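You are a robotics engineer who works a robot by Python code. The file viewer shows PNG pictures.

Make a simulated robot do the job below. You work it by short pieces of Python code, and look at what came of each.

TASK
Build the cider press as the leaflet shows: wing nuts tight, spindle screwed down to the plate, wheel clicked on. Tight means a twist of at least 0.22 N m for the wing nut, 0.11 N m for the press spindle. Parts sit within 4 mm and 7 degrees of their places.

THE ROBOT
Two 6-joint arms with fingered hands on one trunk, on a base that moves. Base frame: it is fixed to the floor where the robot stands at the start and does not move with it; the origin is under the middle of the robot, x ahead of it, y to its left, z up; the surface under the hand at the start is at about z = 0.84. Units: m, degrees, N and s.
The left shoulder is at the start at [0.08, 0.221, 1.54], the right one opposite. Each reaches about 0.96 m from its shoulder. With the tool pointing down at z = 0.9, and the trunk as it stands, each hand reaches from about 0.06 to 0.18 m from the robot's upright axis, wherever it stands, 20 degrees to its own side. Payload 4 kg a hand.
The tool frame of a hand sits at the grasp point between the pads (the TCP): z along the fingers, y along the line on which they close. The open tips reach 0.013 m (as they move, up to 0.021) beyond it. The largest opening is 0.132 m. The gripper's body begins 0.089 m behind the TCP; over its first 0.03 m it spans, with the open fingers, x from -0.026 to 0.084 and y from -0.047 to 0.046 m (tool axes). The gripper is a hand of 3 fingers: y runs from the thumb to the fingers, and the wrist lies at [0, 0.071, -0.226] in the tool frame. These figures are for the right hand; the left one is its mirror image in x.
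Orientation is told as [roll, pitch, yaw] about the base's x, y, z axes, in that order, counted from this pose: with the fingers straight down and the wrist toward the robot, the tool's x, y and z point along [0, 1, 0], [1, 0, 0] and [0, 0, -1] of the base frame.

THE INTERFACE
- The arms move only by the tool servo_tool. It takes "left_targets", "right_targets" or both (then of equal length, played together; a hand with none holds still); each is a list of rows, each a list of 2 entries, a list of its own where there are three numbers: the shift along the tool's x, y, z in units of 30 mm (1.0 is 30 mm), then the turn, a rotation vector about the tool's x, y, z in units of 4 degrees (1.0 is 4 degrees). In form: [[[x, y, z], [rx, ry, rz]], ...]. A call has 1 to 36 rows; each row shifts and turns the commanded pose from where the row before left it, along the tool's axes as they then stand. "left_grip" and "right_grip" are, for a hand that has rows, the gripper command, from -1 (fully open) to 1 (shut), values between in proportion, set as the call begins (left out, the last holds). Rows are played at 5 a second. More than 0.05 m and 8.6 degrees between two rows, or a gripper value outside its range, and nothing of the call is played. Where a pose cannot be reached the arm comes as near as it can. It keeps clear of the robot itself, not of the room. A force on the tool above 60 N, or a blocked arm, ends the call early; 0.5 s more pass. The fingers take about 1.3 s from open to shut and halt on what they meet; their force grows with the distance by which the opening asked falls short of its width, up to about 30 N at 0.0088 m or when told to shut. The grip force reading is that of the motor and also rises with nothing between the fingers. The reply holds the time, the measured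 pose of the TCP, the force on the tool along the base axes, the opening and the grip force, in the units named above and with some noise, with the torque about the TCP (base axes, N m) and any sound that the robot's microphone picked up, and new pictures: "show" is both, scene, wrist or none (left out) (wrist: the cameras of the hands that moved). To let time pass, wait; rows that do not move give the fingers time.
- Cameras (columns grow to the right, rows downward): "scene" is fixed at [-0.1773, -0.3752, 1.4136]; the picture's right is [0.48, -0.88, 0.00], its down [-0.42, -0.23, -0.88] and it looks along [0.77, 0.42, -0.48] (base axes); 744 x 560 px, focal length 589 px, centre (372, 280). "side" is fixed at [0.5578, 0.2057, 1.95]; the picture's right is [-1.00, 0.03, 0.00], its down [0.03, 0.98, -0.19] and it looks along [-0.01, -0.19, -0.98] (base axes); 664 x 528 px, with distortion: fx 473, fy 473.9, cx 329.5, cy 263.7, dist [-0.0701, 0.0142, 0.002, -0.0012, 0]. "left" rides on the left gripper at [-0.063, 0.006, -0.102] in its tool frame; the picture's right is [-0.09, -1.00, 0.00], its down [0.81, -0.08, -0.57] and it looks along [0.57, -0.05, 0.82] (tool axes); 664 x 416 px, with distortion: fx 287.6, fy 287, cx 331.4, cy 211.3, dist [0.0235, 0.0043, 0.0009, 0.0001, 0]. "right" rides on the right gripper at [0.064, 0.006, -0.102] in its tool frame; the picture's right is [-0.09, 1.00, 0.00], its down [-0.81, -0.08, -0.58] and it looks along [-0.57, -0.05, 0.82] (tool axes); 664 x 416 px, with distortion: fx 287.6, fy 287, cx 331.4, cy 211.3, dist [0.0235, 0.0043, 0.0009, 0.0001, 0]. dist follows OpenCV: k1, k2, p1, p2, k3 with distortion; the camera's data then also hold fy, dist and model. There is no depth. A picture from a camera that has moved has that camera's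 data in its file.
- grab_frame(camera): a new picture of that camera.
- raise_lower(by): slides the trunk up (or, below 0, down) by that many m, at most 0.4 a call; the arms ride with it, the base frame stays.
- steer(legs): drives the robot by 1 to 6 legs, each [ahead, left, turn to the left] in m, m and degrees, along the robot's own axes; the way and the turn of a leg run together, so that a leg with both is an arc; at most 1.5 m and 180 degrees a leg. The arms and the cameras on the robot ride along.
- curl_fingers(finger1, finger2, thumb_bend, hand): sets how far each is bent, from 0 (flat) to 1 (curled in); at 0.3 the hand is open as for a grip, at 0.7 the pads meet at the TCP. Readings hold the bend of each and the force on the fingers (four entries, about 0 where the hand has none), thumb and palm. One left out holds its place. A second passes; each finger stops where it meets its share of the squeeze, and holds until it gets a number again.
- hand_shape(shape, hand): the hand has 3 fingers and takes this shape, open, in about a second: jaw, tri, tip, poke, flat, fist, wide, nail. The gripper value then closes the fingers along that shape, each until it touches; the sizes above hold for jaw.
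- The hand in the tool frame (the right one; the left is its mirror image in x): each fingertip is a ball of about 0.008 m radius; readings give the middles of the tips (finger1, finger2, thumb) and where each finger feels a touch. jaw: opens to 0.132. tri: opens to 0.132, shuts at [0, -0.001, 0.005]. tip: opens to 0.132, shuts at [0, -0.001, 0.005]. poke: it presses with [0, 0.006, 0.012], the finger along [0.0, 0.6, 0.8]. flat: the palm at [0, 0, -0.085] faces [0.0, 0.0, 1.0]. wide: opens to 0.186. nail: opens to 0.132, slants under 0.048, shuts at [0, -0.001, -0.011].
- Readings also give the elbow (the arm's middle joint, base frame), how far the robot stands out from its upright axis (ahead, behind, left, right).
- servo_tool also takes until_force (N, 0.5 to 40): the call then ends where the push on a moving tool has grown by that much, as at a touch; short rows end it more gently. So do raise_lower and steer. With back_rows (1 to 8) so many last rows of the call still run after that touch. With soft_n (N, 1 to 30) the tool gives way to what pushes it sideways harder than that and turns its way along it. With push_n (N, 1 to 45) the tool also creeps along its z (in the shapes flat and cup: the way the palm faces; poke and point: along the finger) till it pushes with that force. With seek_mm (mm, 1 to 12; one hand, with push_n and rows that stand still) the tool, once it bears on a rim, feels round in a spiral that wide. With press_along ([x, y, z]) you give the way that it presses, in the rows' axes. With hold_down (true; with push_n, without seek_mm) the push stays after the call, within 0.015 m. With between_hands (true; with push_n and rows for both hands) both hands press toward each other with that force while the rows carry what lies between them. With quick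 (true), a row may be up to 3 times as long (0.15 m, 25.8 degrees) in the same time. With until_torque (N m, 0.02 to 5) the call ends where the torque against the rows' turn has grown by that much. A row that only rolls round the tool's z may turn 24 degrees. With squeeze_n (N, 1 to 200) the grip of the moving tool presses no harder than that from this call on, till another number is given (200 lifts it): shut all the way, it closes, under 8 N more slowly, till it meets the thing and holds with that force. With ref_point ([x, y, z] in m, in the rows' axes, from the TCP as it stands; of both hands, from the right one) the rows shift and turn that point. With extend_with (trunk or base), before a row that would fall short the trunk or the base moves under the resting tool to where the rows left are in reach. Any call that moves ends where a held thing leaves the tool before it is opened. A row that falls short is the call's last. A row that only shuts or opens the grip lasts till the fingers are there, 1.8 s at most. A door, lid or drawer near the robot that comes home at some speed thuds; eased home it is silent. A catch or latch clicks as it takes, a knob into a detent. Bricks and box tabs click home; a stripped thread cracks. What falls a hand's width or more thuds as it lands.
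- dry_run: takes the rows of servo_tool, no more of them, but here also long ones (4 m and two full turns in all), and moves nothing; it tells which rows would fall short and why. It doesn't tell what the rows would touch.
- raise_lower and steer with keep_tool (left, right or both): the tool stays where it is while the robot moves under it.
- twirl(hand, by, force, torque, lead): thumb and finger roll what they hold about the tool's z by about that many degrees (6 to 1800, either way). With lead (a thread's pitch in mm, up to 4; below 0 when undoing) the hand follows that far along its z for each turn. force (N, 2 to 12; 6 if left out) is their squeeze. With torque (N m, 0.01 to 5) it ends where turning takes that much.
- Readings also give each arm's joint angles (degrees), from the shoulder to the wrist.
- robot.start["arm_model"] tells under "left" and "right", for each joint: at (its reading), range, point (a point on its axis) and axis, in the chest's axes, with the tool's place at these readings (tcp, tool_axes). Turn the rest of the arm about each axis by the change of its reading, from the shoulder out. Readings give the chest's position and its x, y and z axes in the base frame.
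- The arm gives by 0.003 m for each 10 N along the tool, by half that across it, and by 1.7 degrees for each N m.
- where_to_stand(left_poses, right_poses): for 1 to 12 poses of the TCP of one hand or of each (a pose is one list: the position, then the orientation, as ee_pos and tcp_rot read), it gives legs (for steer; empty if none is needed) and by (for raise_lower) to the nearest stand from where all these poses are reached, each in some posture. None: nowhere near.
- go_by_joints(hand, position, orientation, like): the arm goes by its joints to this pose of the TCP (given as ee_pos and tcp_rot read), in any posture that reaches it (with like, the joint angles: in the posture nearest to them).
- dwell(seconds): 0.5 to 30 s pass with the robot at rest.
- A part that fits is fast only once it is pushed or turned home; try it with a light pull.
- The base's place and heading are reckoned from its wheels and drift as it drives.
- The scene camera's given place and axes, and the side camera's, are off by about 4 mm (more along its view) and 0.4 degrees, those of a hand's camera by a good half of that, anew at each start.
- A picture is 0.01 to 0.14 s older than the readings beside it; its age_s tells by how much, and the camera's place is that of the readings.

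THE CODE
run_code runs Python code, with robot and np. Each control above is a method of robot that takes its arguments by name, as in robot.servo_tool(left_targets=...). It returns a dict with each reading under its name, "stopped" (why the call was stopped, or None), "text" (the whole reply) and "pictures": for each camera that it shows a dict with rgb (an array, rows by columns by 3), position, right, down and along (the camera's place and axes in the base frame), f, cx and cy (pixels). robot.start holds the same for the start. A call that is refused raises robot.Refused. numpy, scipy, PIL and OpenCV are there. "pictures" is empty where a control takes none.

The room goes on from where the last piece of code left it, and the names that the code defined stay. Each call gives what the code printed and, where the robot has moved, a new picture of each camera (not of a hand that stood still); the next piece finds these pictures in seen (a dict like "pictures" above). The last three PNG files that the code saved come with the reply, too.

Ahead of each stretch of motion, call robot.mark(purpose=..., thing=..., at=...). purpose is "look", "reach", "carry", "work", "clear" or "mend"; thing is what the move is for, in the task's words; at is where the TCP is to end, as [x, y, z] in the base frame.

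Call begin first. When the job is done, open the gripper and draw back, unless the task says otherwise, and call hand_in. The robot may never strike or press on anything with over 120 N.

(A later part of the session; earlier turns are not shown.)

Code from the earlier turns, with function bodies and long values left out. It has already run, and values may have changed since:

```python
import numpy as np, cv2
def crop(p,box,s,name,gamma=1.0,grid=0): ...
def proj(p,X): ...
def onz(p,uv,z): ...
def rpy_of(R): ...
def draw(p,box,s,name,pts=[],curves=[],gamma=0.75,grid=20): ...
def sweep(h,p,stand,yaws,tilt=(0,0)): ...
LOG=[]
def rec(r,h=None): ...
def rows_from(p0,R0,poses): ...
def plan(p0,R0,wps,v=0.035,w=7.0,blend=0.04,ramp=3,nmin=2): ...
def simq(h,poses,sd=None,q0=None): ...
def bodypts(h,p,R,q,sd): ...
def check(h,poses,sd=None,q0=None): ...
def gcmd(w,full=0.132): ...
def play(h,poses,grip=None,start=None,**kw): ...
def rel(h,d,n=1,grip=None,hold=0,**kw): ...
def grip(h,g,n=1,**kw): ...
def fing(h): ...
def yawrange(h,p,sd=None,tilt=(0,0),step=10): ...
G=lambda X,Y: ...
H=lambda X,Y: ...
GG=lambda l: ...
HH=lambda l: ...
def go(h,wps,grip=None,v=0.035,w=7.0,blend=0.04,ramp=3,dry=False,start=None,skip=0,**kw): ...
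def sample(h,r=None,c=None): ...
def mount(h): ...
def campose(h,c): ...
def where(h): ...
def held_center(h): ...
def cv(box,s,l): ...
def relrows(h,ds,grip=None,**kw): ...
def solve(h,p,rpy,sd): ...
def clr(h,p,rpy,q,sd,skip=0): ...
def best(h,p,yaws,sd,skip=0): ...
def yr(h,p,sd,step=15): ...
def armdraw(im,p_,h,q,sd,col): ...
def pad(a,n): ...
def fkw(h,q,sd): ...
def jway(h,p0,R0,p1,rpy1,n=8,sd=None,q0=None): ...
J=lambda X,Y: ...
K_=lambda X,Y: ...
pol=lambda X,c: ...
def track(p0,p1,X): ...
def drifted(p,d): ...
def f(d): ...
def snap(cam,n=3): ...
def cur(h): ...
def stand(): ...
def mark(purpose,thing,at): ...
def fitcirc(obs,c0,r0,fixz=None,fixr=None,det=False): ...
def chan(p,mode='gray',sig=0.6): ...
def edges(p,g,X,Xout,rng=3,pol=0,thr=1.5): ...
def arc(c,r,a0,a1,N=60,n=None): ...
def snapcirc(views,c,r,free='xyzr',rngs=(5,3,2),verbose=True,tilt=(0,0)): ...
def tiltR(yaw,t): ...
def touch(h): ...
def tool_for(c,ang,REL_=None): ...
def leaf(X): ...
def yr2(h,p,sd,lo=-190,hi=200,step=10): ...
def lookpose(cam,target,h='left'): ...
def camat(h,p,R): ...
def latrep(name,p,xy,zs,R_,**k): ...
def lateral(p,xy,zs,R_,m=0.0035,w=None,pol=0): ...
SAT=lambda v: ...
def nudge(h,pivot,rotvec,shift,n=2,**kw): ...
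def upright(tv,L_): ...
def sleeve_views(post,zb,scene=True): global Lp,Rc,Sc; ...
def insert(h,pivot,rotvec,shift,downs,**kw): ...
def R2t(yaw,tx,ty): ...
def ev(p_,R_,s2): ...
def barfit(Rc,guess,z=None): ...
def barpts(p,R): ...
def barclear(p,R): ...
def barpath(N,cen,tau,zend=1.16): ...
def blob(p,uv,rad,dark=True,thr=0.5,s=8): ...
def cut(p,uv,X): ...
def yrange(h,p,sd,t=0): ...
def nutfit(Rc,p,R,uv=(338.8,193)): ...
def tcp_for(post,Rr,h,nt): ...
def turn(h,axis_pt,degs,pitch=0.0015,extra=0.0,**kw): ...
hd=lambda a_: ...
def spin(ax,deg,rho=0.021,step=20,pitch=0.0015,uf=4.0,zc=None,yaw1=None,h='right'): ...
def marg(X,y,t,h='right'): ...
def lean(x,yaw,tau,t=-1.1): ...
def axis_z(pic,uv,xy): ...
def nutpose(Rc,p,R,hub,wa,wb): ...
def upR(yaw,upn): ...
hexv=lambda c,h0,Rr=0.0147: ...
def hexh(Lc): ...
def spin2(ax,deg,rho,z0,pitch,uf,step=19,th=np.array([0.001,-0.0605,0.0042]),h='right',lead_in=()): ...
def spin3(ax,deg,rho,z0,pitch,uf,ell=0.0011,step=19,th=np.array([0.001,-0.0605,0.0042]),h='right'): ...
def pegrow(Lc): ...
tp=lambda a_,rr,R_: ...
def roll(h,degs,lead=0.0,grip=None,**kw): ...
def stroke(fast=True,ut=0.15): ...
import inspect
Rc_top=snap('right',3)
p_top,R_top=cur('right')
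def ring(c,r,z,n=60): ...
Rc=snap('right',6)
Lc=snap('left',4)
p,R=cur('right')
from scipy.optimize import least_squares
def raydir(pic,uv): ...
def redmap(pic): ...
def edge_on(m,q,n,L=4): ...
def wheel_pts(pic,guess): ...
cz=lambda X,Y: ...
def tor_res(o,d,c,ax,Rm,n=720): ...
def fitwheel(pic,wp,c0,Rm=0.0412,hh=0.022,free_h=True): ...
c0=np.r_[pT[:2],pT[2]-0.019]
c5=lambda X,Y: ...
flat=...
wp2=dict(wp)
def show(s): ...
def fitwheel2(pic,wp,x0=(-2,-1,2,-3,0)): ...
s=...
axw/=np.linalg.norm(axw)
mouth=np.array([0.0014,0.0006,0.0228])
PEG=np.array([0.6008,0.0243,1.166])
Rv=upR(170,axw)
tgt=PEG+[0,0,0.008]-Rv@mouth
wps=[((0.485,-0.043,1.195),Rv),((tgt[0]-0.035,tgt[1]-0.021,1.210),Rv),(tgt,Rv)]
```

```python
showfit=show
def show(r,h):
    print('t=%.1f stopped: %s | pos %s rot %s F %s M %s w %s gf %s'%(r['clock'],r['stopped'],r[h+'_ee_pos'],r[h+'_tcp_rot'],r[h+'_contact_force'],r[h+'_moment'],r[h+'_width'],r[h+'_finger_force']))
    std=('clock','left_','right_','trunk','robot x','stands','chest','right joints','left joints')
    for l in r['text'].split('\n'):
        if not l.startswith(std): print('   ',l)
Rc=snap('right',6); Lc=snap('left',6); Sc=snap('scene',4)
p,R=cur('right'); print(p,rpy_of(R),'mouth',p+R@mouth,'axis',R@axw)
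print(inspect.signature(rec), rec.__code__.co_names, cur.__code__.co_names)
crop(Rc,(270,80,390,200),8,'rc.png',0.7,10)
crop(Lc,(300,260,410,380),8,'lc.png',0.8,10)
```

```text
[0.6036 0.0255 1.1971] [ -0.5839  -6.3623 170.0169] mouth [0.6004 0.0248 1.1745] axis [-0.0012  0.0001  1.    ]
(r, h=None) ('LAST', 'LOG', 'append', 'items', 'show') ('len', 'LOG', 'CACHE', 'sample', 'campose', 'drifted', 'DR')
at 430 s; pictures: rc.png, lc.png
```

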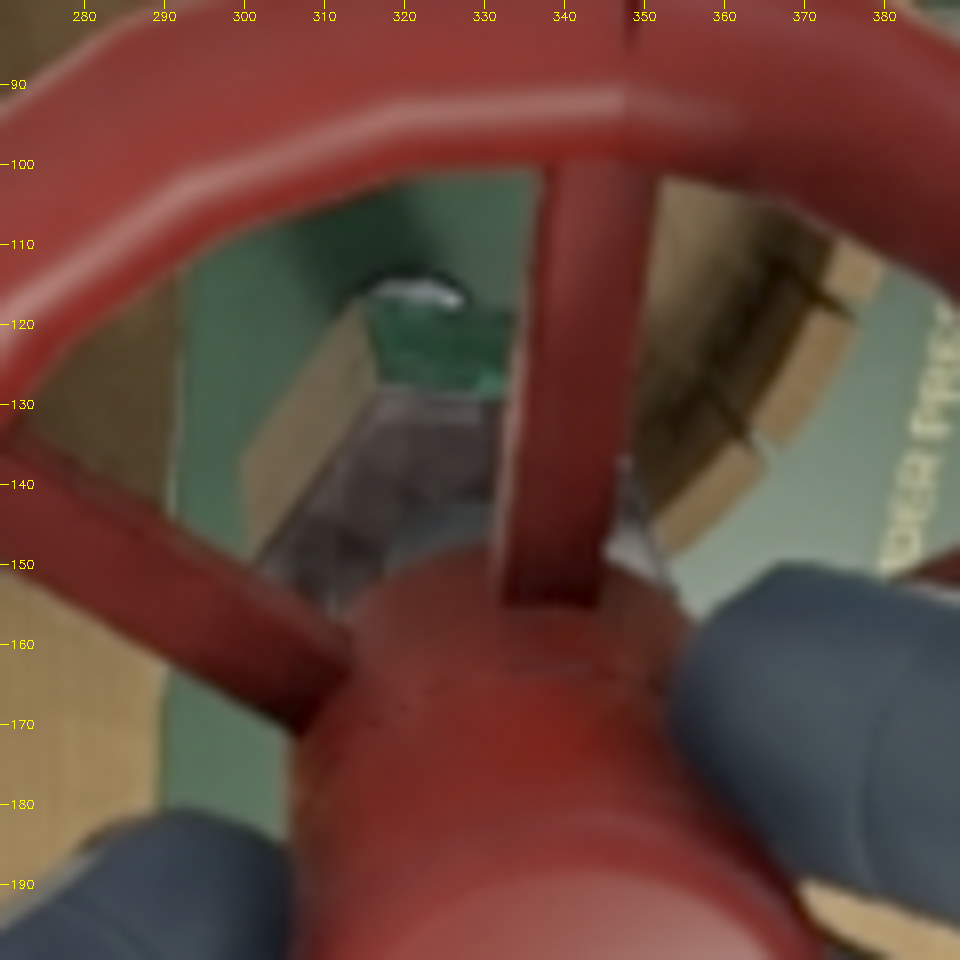

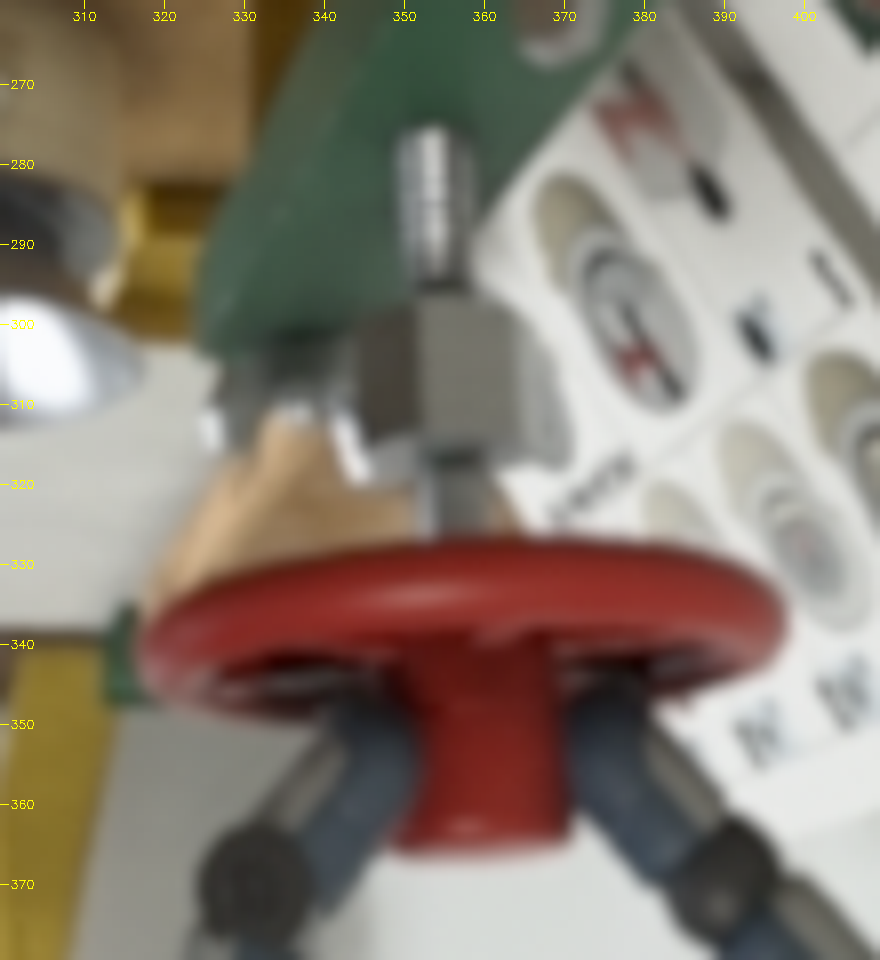

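```python
hv=[np.array(onz(Rc_top,q,1.1495)) for q in [(321,132.3),(348.7,136.8),(357.3,162),(339,180),(314,176),(303.2,153)]]
hc=np.mean(hv,0)
for i,q in ((0,(316.7,128.3)),(5,(300.8,149.6))):
    X=np.array(onz(Rc,q,1.1495)); print(X-hv[i], 'axis now',X-hv[i]+hc)
print('mouth',p+R@mouth)
# model overlay
draw(Rc,(270,80,390,200),8,'rc.png',curves=[np.array(hv+[hv[0]]),np.array(hv+[hv[0]])-[0,0,0.02],ring((p+R@mouth),0.0137,(p+R@mouth)[2])],grid=10)
print(LOG[-1]['stopped'] if isinstance(LOG[-1],dict) else type(LOG[-1]))
```

```text
[-0.0006  0.0011  0.    ] axis now [0.6006 0.0241 1.1495]
[-0.001   0.0006  0.    ] axis now [0.6001 0.0237 1.1495]
mouth [0.6004 0.0248 1.1745]
None
at 430 s; pictures: rc.png
```

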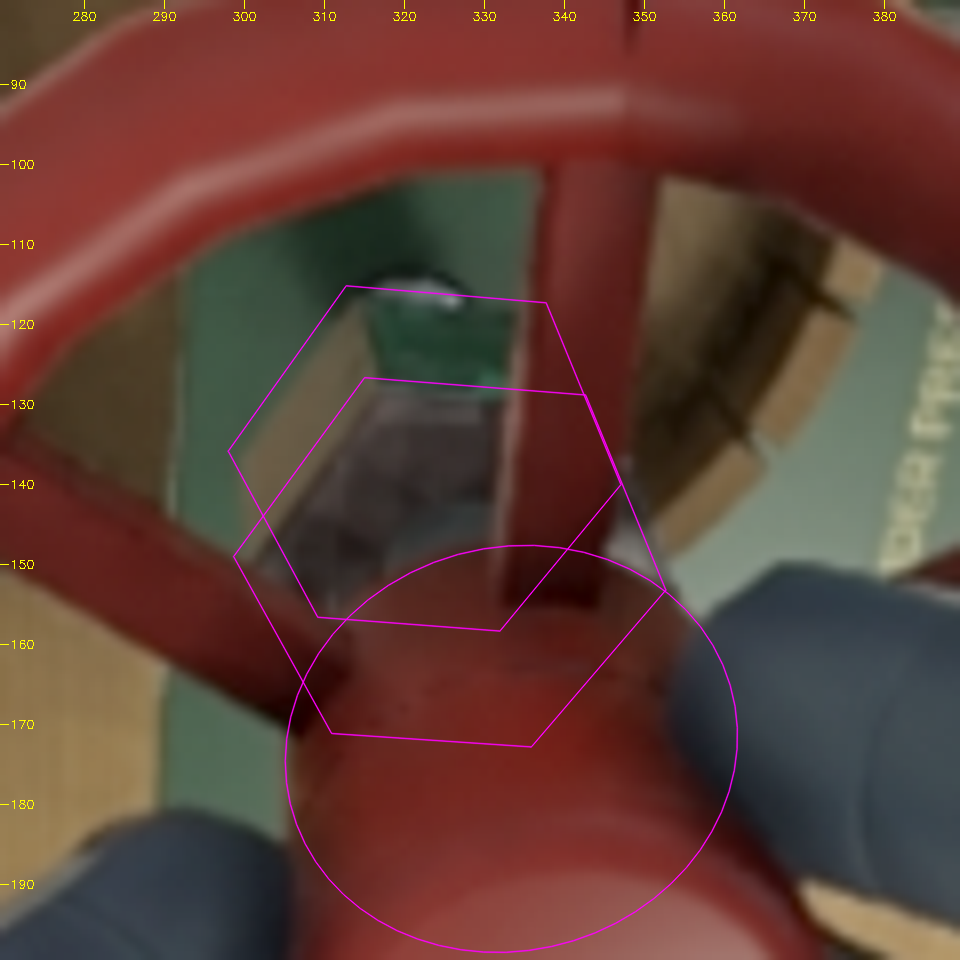

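```python
mark('carry','wheel',[p[0],p[1]-0.0008,p[2]-0.025])
r=relrows('right',[(0,-0.0008,-0.003)]+[(0,0,-0.003)]*8,until_force=4)
Rc=snap('right',4); Lc=snap('left',6)
p,R=cur('right'); print(p,rpy_of(R),'mouth',p+R@mouth,'axis',R@axw)
crop(Rc,(220,55,450,275),4,'rc.png',0.7,20)
crop(Lc,(300,260,410,380),8,'lc.png',0.8,10)
```

```text
t=431.7 stopped: stopped in row 7 (right hand): the force on the tool changed by as much as was asked; the commanded pose now lies on the row's line, as far along as the tool got | pos [0.6026, 0.0268, 1.1828] rot [-0.3, -6.5, 170.2] F [-1.8, -2.6, -2.9] M [-0.03, 0.03, -0.02] w 0.0237 gf 26.4
    stopped in row 7 (right hand): the force on the tool changed by as much as was asked; the commanded pose now lies on the row's line, as far along as the tool got
[0.6041 0.024  1.1824] [ -0.4641  -6.3693 169.9174] mouth [0.6008 0.0234 1.1598] axis [-0.0007  0.0021  1.    ]
at 432 s; pictures: scene, right, side, rc.png, lc.png
```

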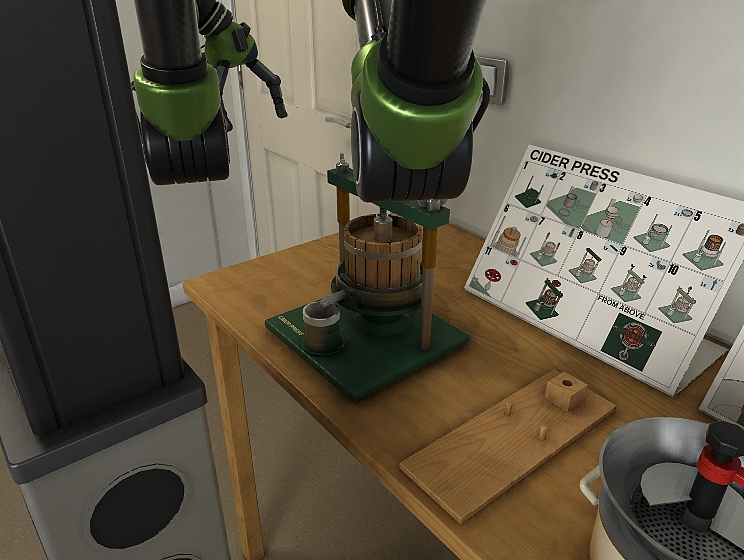

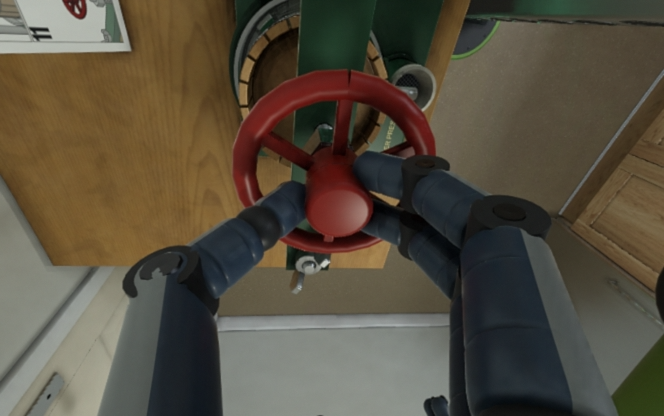

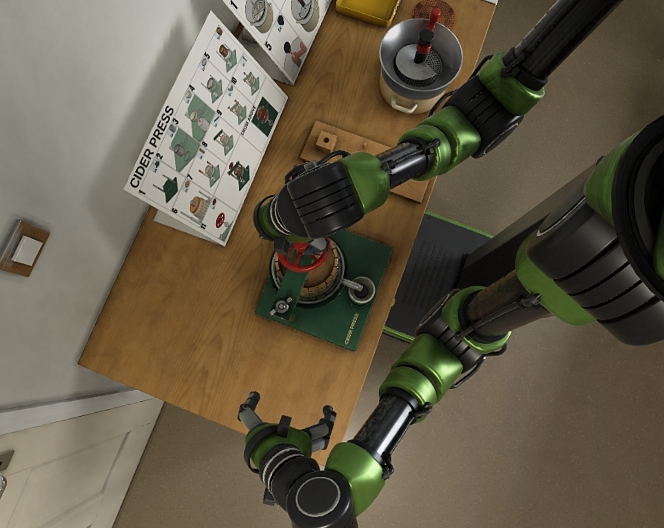

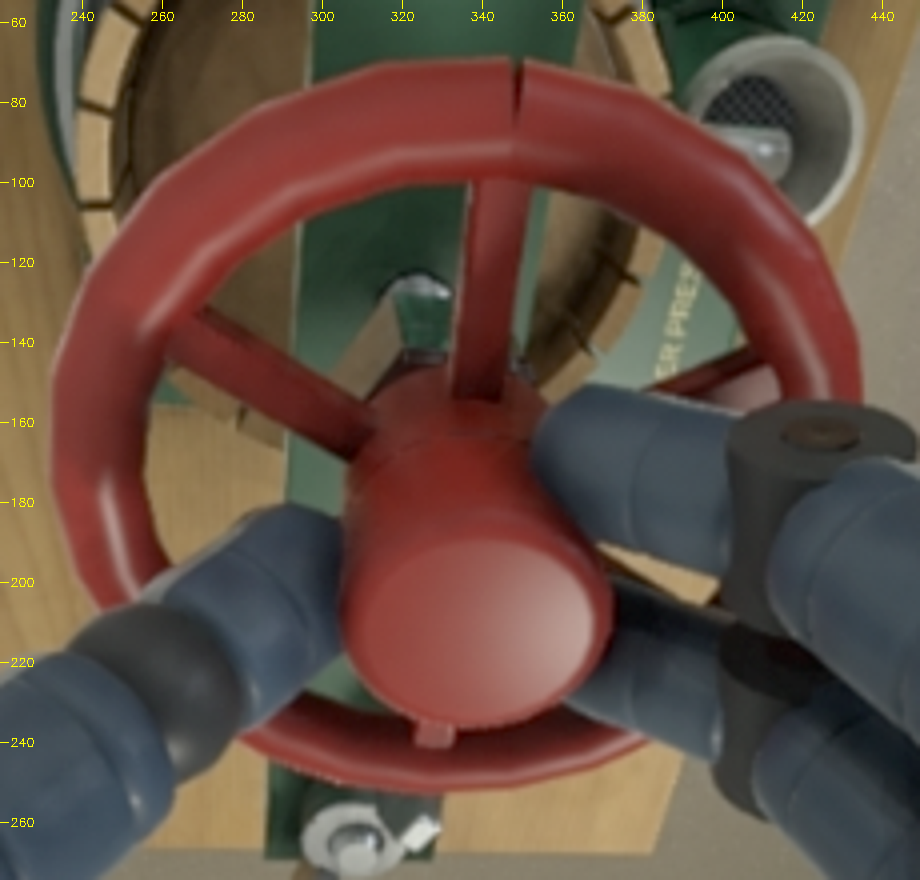

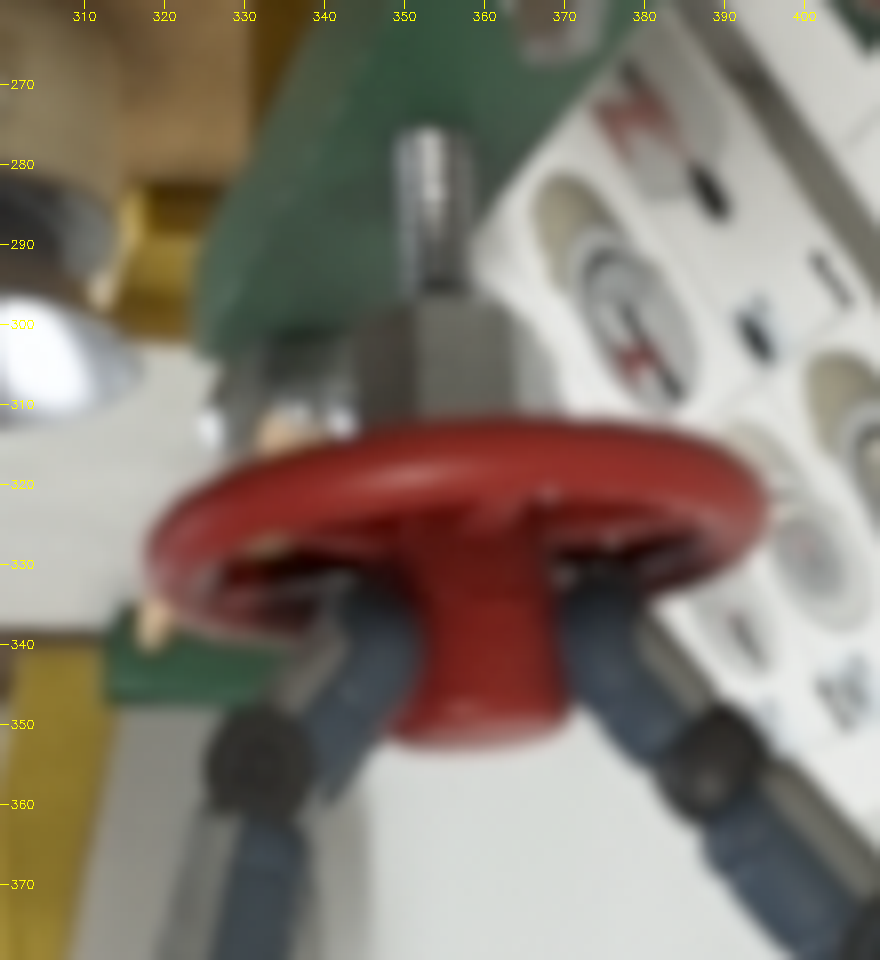

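```python
mark('work','wheel',[p[0],p[1],p[2]-0.0105])
r=relrows('right',[(-0.0003,-0.0004,-0.002)]+[(0,0,-0.002)]*8,until_force=20)
print(r['text'])
Rc=snap('right',4); Lc=snap('left',6)
p,R=cur('right'); print(p,rpy_of(R),'mouth',p+R@mouth,'axis',R@axw)
crop(Rc,(220,55,450,275),4,'rc.png',0.7,20)
crop(Lc,(300,260,410,380),8,'lc.png',0.8,10)
```

```text
t=434.3 stopped: stopped in row 9 (right hand): the force on the tool changed by as much as was asked; the commanded pose now lies on the row's line, as far along as the tool got | pos [0.6028, 0.0243, 1.1763] rot [-0.6, -6.0, 170.3] F [-2.6, -3.6, 2.5] M [0.0, 0.01, 0.02] w 0.025 gf 30.4
    heard: snap
    stopped in row 9 (right hand): the force on the tool changed by as much as was asked; the commanded pose now lies on the row's line, as far along as the tool got
clock: 434.3
left_ee_pos: [0.6238, 0.2929, 1.1732]
left_tcp_rot: [20.2, 2.3, 163.2]
left_contact_force: [0.2, 0.1, -0.3]
left_moment: [0.03, -0.02, 0.01]
left_width: 0.0999
left_finger_force: 0.1
left_shape: wide
left_bend: [0.4, 0.4, 0.4]
left_finger forces: [0.1, 0.1, 0.0, 0.0, 0.0, 0.0]
left_fingertips: [[-0.0113, 0.0588, 0.0045], [0.0127, 0.0586, 0.0049], [-0.0002, -0.0589, 0.0034]]
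left_joint angles: [67.3, 4.5, 0.0, 122.1, 49.6, -109.9, 150.5]
left_elbow: [0.3567, 0.1802, 1.2119]
right_ee_pos: [0.6028, 0.0243, 1.1763]
right_tcp_rot: [-0.6, -6.0, 170.3]
right_contact_force: [-2.6, -3.6, 2.5]
right_moment: [0.0, 0.01, 0.02]
right_width: 0.025
right_finger_force: 30.4
right_shape: tip
right_bend: [0.64, 0.64, 0.63]
right_finger forces: [17.0, 13.8, 0.0, 0.1, 25.9, 0.0]
right_fingertips: [[0.0123, 0.017, 0.0041], [-0.0123, 0.0188, 0.0046], [-0.0005, -0.0147, 0.0002]]
right_touch: [[0.0091, 0.0142, 0.0039], [-0.0074, 0.0145, 0.0027], [0.0, -0.0102, 0.0023]]
right_joint angles: [-58.8, 26.7, 0.0, 94.7, -23.4, -95.3, -141.5]
right_elbow: [0.3016, -0.1517, 1.2622]
right joints allow a turn about the tool's z of: [40.0, -30.0]
trunk travel left (down, up): [-0.835, 0.005]
robot x, y, heading: [0.1485, -0.0385, -22.7]
stands out: [0.46, 0.29, 0.62, 0.318]
chest position: [0.1515, -0.0379, 1.5822]
chest axes: [[0.9227, -0.3856, -0.0012], [0.3856, 0.9227, -0.001], [0.0015, 0.0005, 1.0]]
heard: snap
stopped in row 9 (right hand): the force on the tool changed by as much as was asked; the commanded pose now lies on the row's line, as far along as the tool got
[0.6043 0.0237 1.1767] [ -0.729   -5.8994 170.0995] mouth [0.6012 0.0231 1.154 ] axis [-0.0096 -0.001   1.    ]
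at 434 s; pictures: scene, right, side, rc.png, lc.png
```

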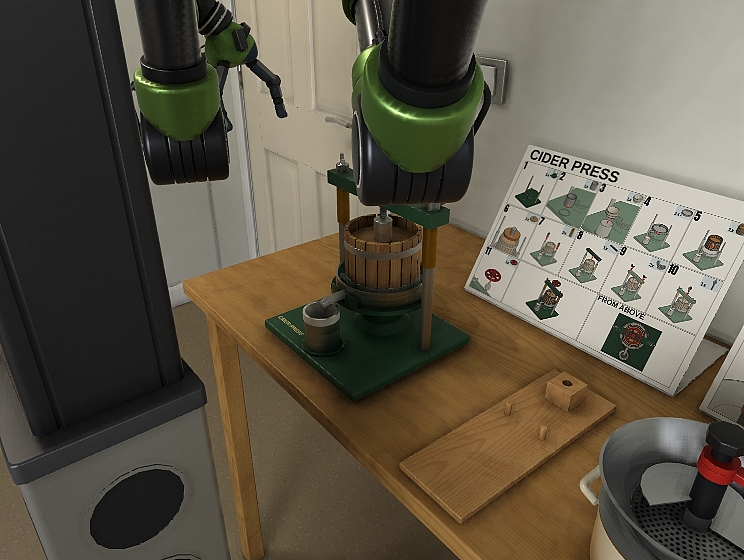

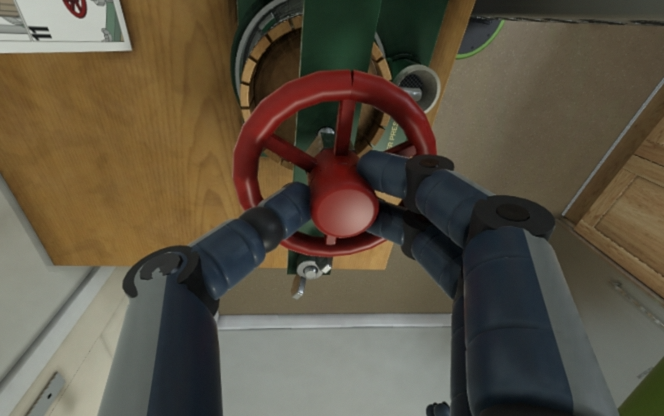

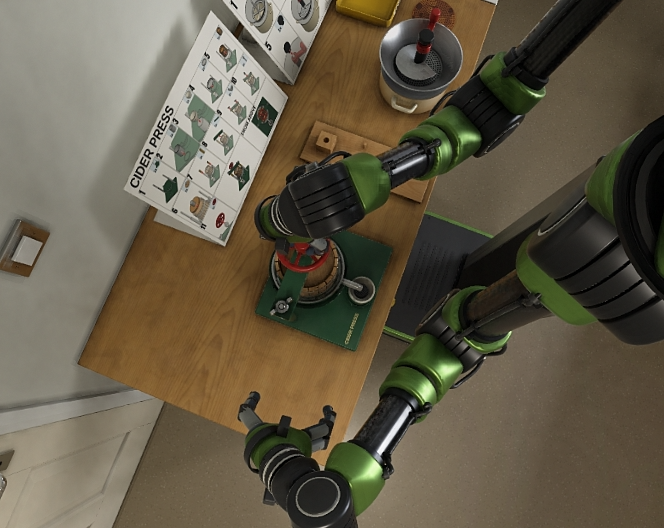

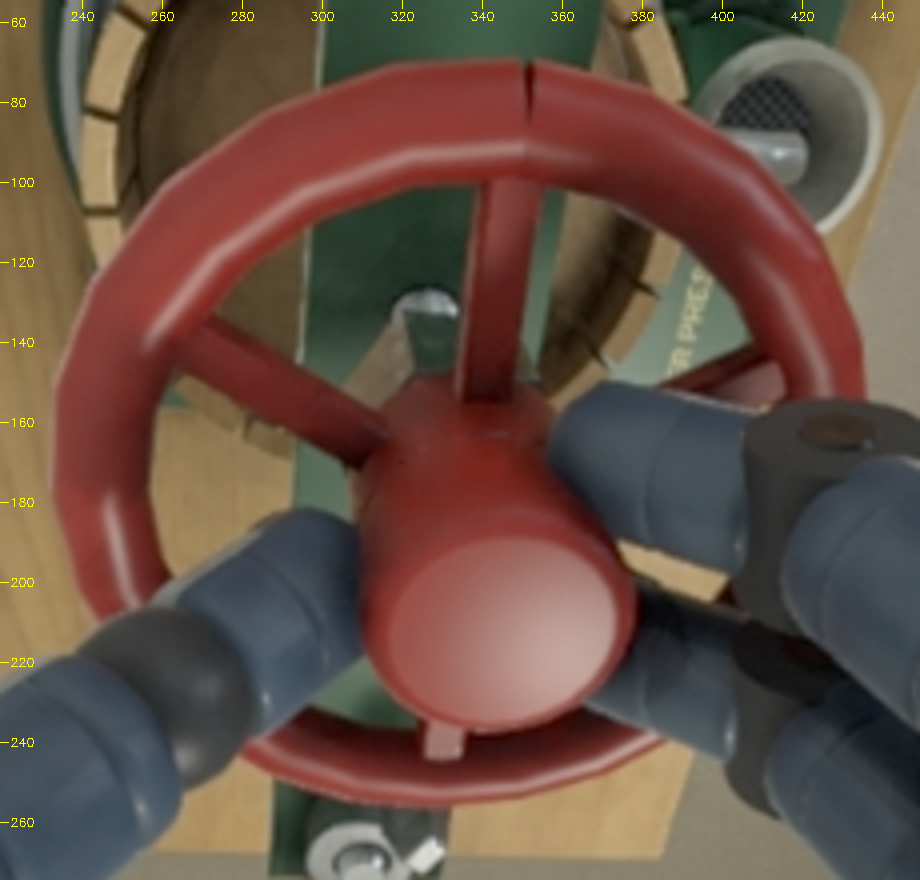

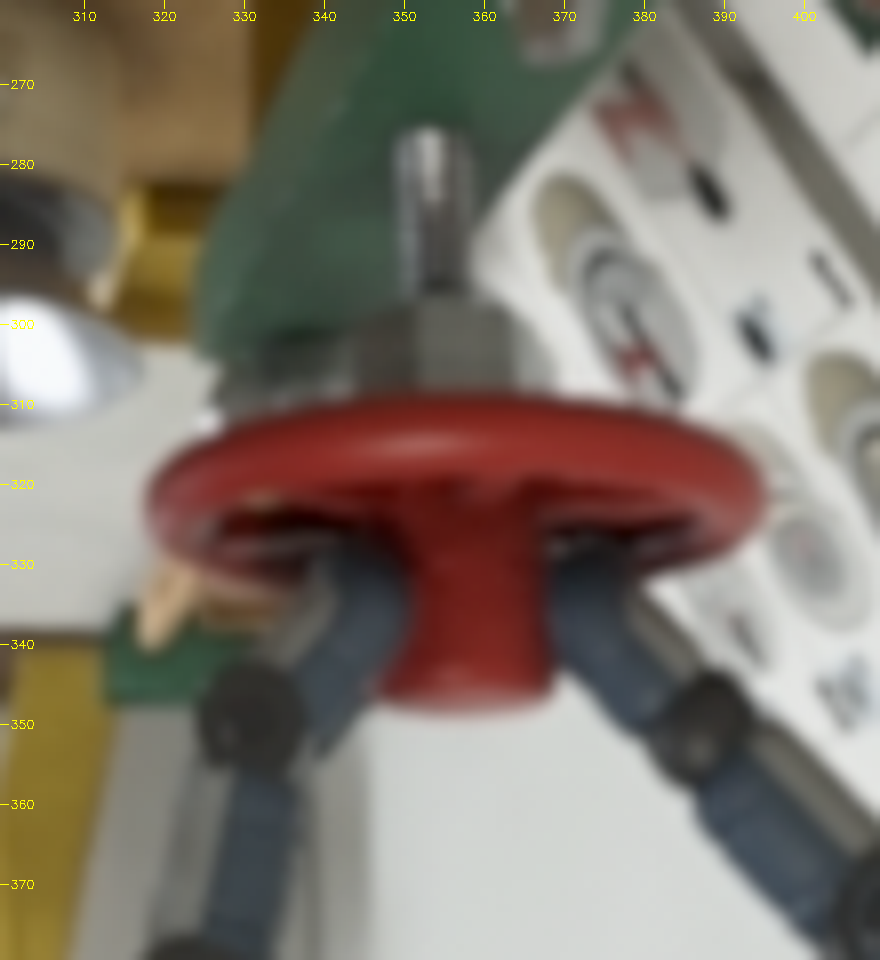

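```python
Lc_a=Lc
mark('work','wheel',[p[0],p[1],p[2]-0.002])
r=robot.servo_tool(right_targets=[[[0,0,0],[0,0,0]]]*7,push_n=18,press_along=list(R.T@np.array([0,0,-1.])))
r=rec(r,'right')
print(r.get('right_mean force'))
Lc=snap('left',6)
p,R=cur('right'); print(p,rpy_of(R),'mouth',p+R@mouth,'axis',R@axw)
crop(Lc,(300,260,410,380),8,'lc.png',0.8,10)
```

```text
t=435.8 stopped: None | pos [0.6025, 0.0252, 1.176] rot [-0.8, -5.9, 170.4] F [-2.8, -6.2, 16.9] M [0.0, 0.14, 0.04] w 0.0252 gf 30.3
[-2.8, -5.16, 13.65]
[0.604  0.0224 1.1761] [ -0.7239  -6.0518 170.1706] mouth [0.6008 0.0218 1.1534] axis [-0.007  -0.0014  1.    ]
at 436 s; pictures: scene, side, lc.png
```

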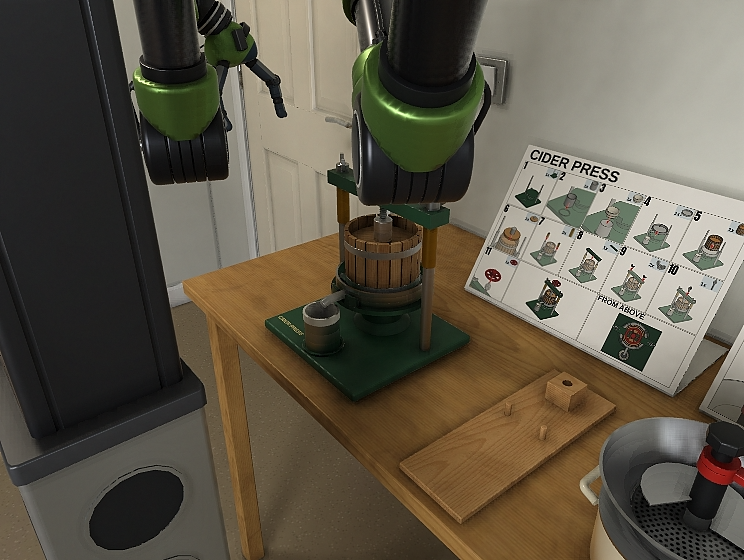

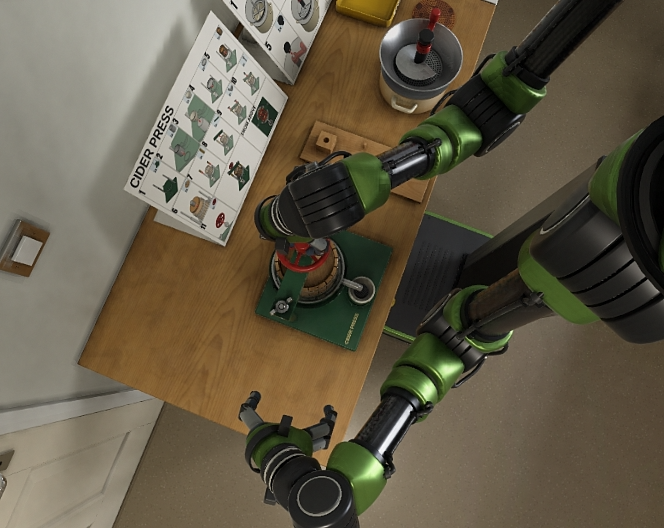

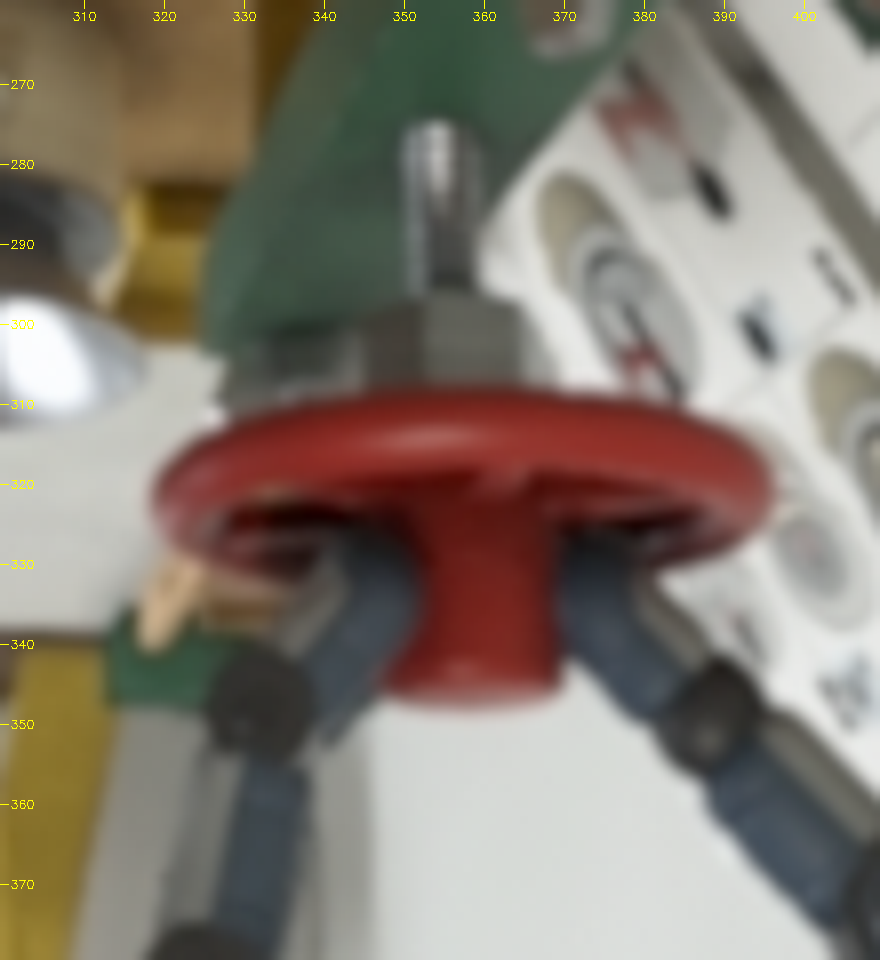

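```python
r=rec(robot.dwell(seconds=0.5),'right'); Fz=r['right_contact_force'][2]; print(r.get('right_mean force'))
dz=(max(Fz,0)+6)*0.00036
print(Fz,dz)
mark('work','wheel',[p[0],p[1],p[2]+0.001])
n=max(2,int(np.ceil(dz/0.002)))
r=relrows('right',[(0,0,dz/n)]*n+[(0,0,0)]*3)
print(r.get('right_mean force'))
Lc=snap('left',6)
p,R=cur('right'); print(p,rpy_of(R),'mouth',p+R@mouth,'axis',R@axw)
crop(Lc,(300,260,410,380),8,'lc.png',0.8,10)
```

```text
t=436.3 stopped: None | pos [0.6026, 0.0252, 1.1761] rot [-0.8, -5.9, 170.4] F [-4.7, -5.4, 17.0] M [-0.02, 0.17, 0.03] w 0.0252 gf 30.4
[-3.7, -5.59, 16.81]
17.0 0.008280000000000001
t=438.0 stopped: None | pos [0.6026, 0.0245, 1.1778] rot [-0.5, -6.3, 170.4] F [-1.1, -3.7, -0.5] M [0.0, 0.05, 0.01] w 0.0253 gf 30.4
[-2.02, -3.56, 0.07]
[0.6043 0.0228 1.1764] [ -0.5297  -6.2725 169.9755] mouth [0.6011 0.0222 1.1538] axis [-0.0026  0.0013  1.    ]
at 438 s; pictures: scene, side, lc.png
```

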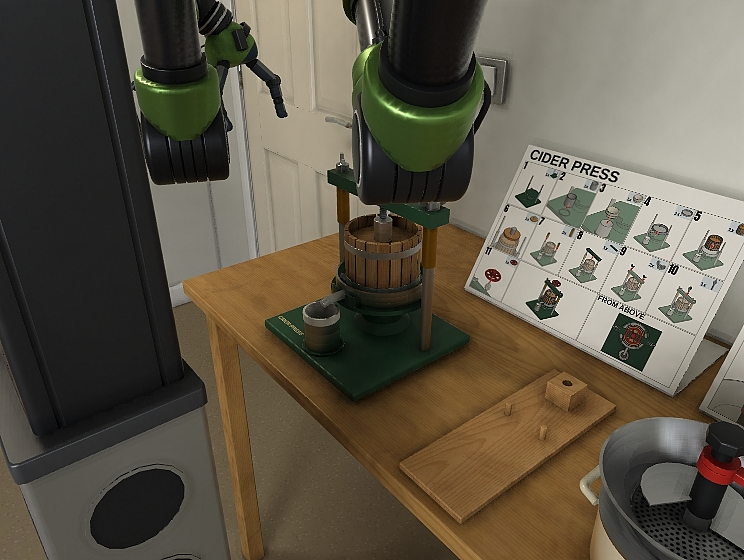

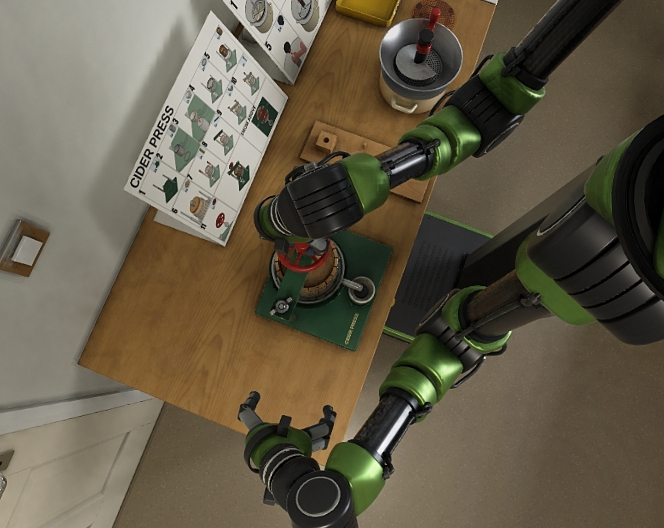

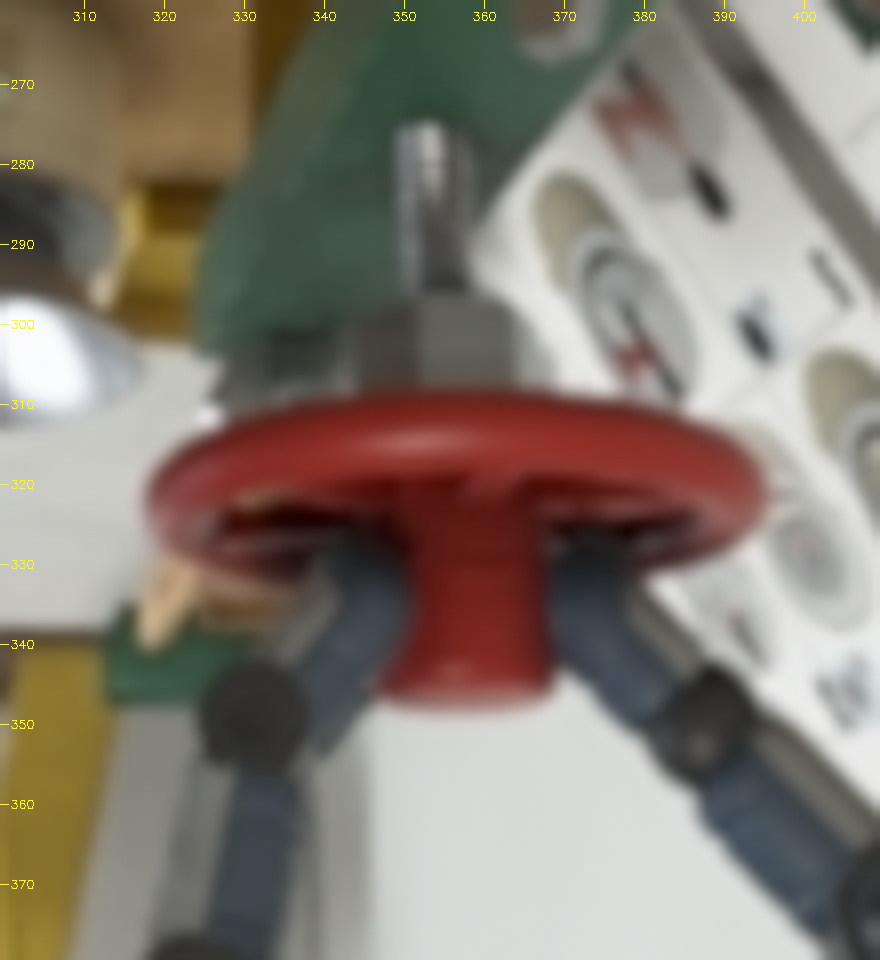

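```python
r=relrows('right',[(0,0,0.0015)]*2+[(0,0,0)]*3)
print(r.get('right_mean force'))
Lc=snap('left',6)
p,R=cur('right'); print(p,rpy_of(R),'mouth',p+R@mouth,'axis',R@axw)
crop(Lc,(300,260,410,380),8,'lc.png',0.8,10)
```

```text
t=439.1 stopped: None | pos [0.6025, 0.0245, 1.1781] rot [-0.5, -6.3, 170.4] F [-0.3, -3.0, -4.8] M [-0.02, 0.02, 0.04] w 0.025 gf 29.4
[-0.83, -3.07, -4.37]
[0.6043 0.0229 1.1767] [ -0.4843  -6.2935 169.9639] mouth [0.601  0.0222 1.1541] axis [-0.0021  0.002   1.    ]
at 439 s; pictures: scene, side, lc.png
```

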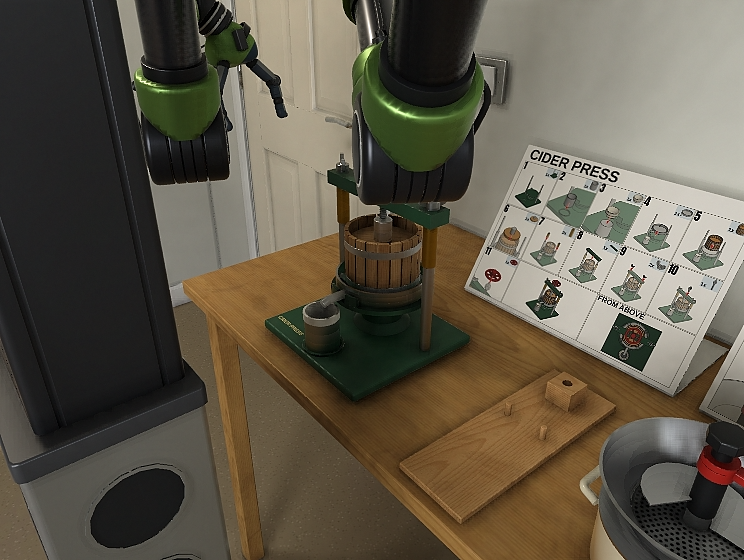

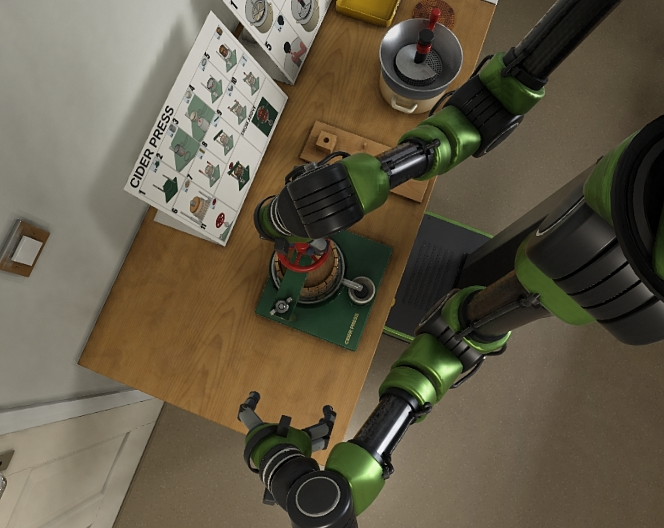

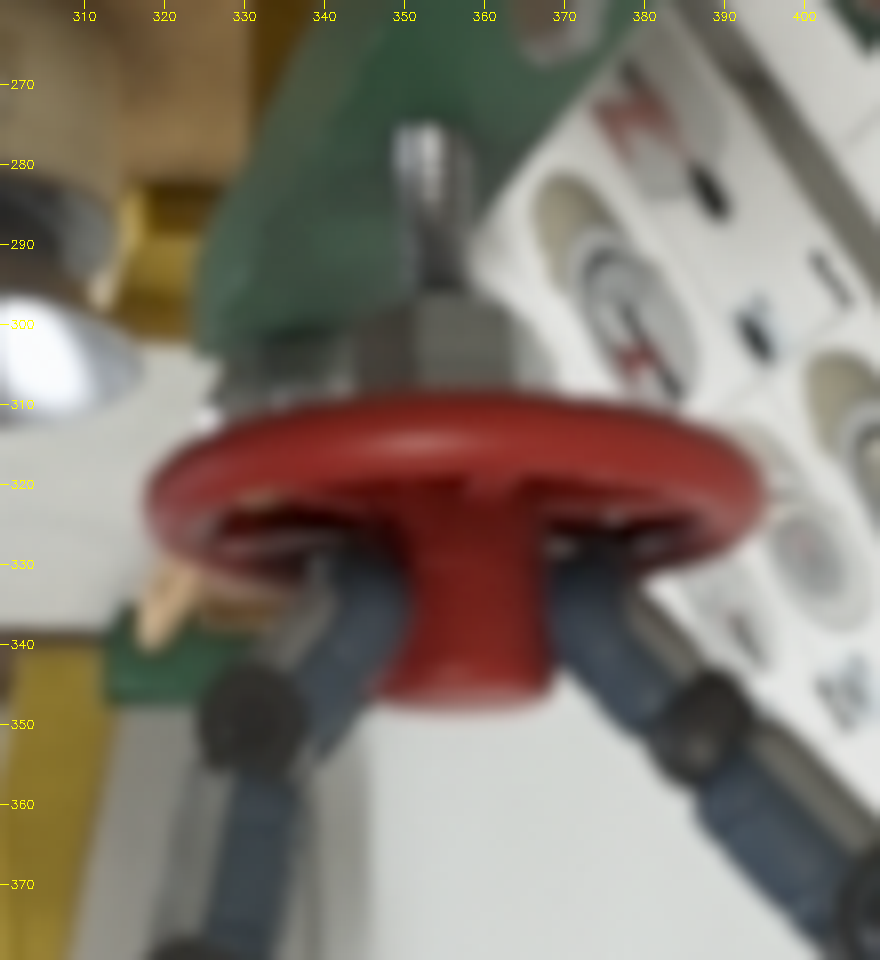

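```python
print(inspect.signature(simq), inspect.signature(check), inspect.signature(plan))
for end in [(0.50,-0.16,1.22),(0.52,-0.20,1.20),(0.47,-0.12,1.23)]:
    Re=tiltR(165,-3)
    wps=[((p[0],p[1],1.225),None),(end,Re)]
    _=go('right',wps,dry=True,v=0.03)
    print(end,np.round(proj(Sc,np.array(end)),0), np.round(proj(Sc,np.array(end)+Re@np.array([0,0.071,-0.226])),0))
```

```text
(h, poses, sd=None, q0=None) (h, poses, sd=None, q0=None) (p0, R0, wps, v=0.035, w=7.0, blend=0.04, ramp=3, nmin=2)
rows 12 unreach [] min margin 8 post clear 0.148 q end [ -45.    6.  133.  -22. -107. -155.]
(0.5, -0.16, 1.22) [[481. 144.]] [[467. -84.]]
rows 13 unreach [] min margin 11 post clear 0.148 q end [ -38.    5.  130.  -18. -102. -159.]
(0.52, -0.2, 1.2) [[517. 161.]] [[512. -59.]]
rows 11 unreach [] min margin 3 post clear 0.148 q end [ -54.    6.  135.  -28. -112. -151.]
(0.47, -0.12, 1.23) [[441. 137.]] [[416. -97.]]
at 439 s; pictures: none, as the robot has not moved
```

```python
end=(0.52,-0.20,1.215)
mark('clear','wheel',list(end))
r=relrows('right',[(0,0,-0.001),(0,0,0),(0,0,0.004),(0,0,0.012),(0,0,0.016),(0,0,0.014)],grip=gcmd(0.043))
r=go('right',[(end,tiltR(165,-3))],v=0.03,grip=gcmd(0.09))
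Sc=snap('scene',12); Lc=snap('left',6); Dc=snap('side',8); Rc=snap('right',4)
crop(Sc,(255,115,485,410),3.5,'sc.png',0.75,0)
crop(Dc,(245,175,405,360),5,'dc.png',0.75,0)
crop(Sc,(335,115,455,245),8,'sc2.png',0.75,10)
```

```text
t=440.9 stopped: None | pos [0.6013, 0.0255, 1.2246] rot [-0.6, -6.2, 170.4] F [-0.4, 0.5, -0.8] M [0.0, -0.03, 0.03] w 0.0434 gf 0.1
rows 11 unreach [] min margin 10 post clear 0.169 q end [ -38.    6.  132.  -18. -104. -160.]
t=443.4 stopped: None | pos [0.5189, -0.1977, 1.2146] rot [0.0, -3.2, 165.3] F [0.3, 0.5, 0.2] M [0.01, 0.03, -0.01] w 0.0892 gf 0.1
at 443 s; pictures: scene, right, side, sc.png, dc.png, sc2.png
```

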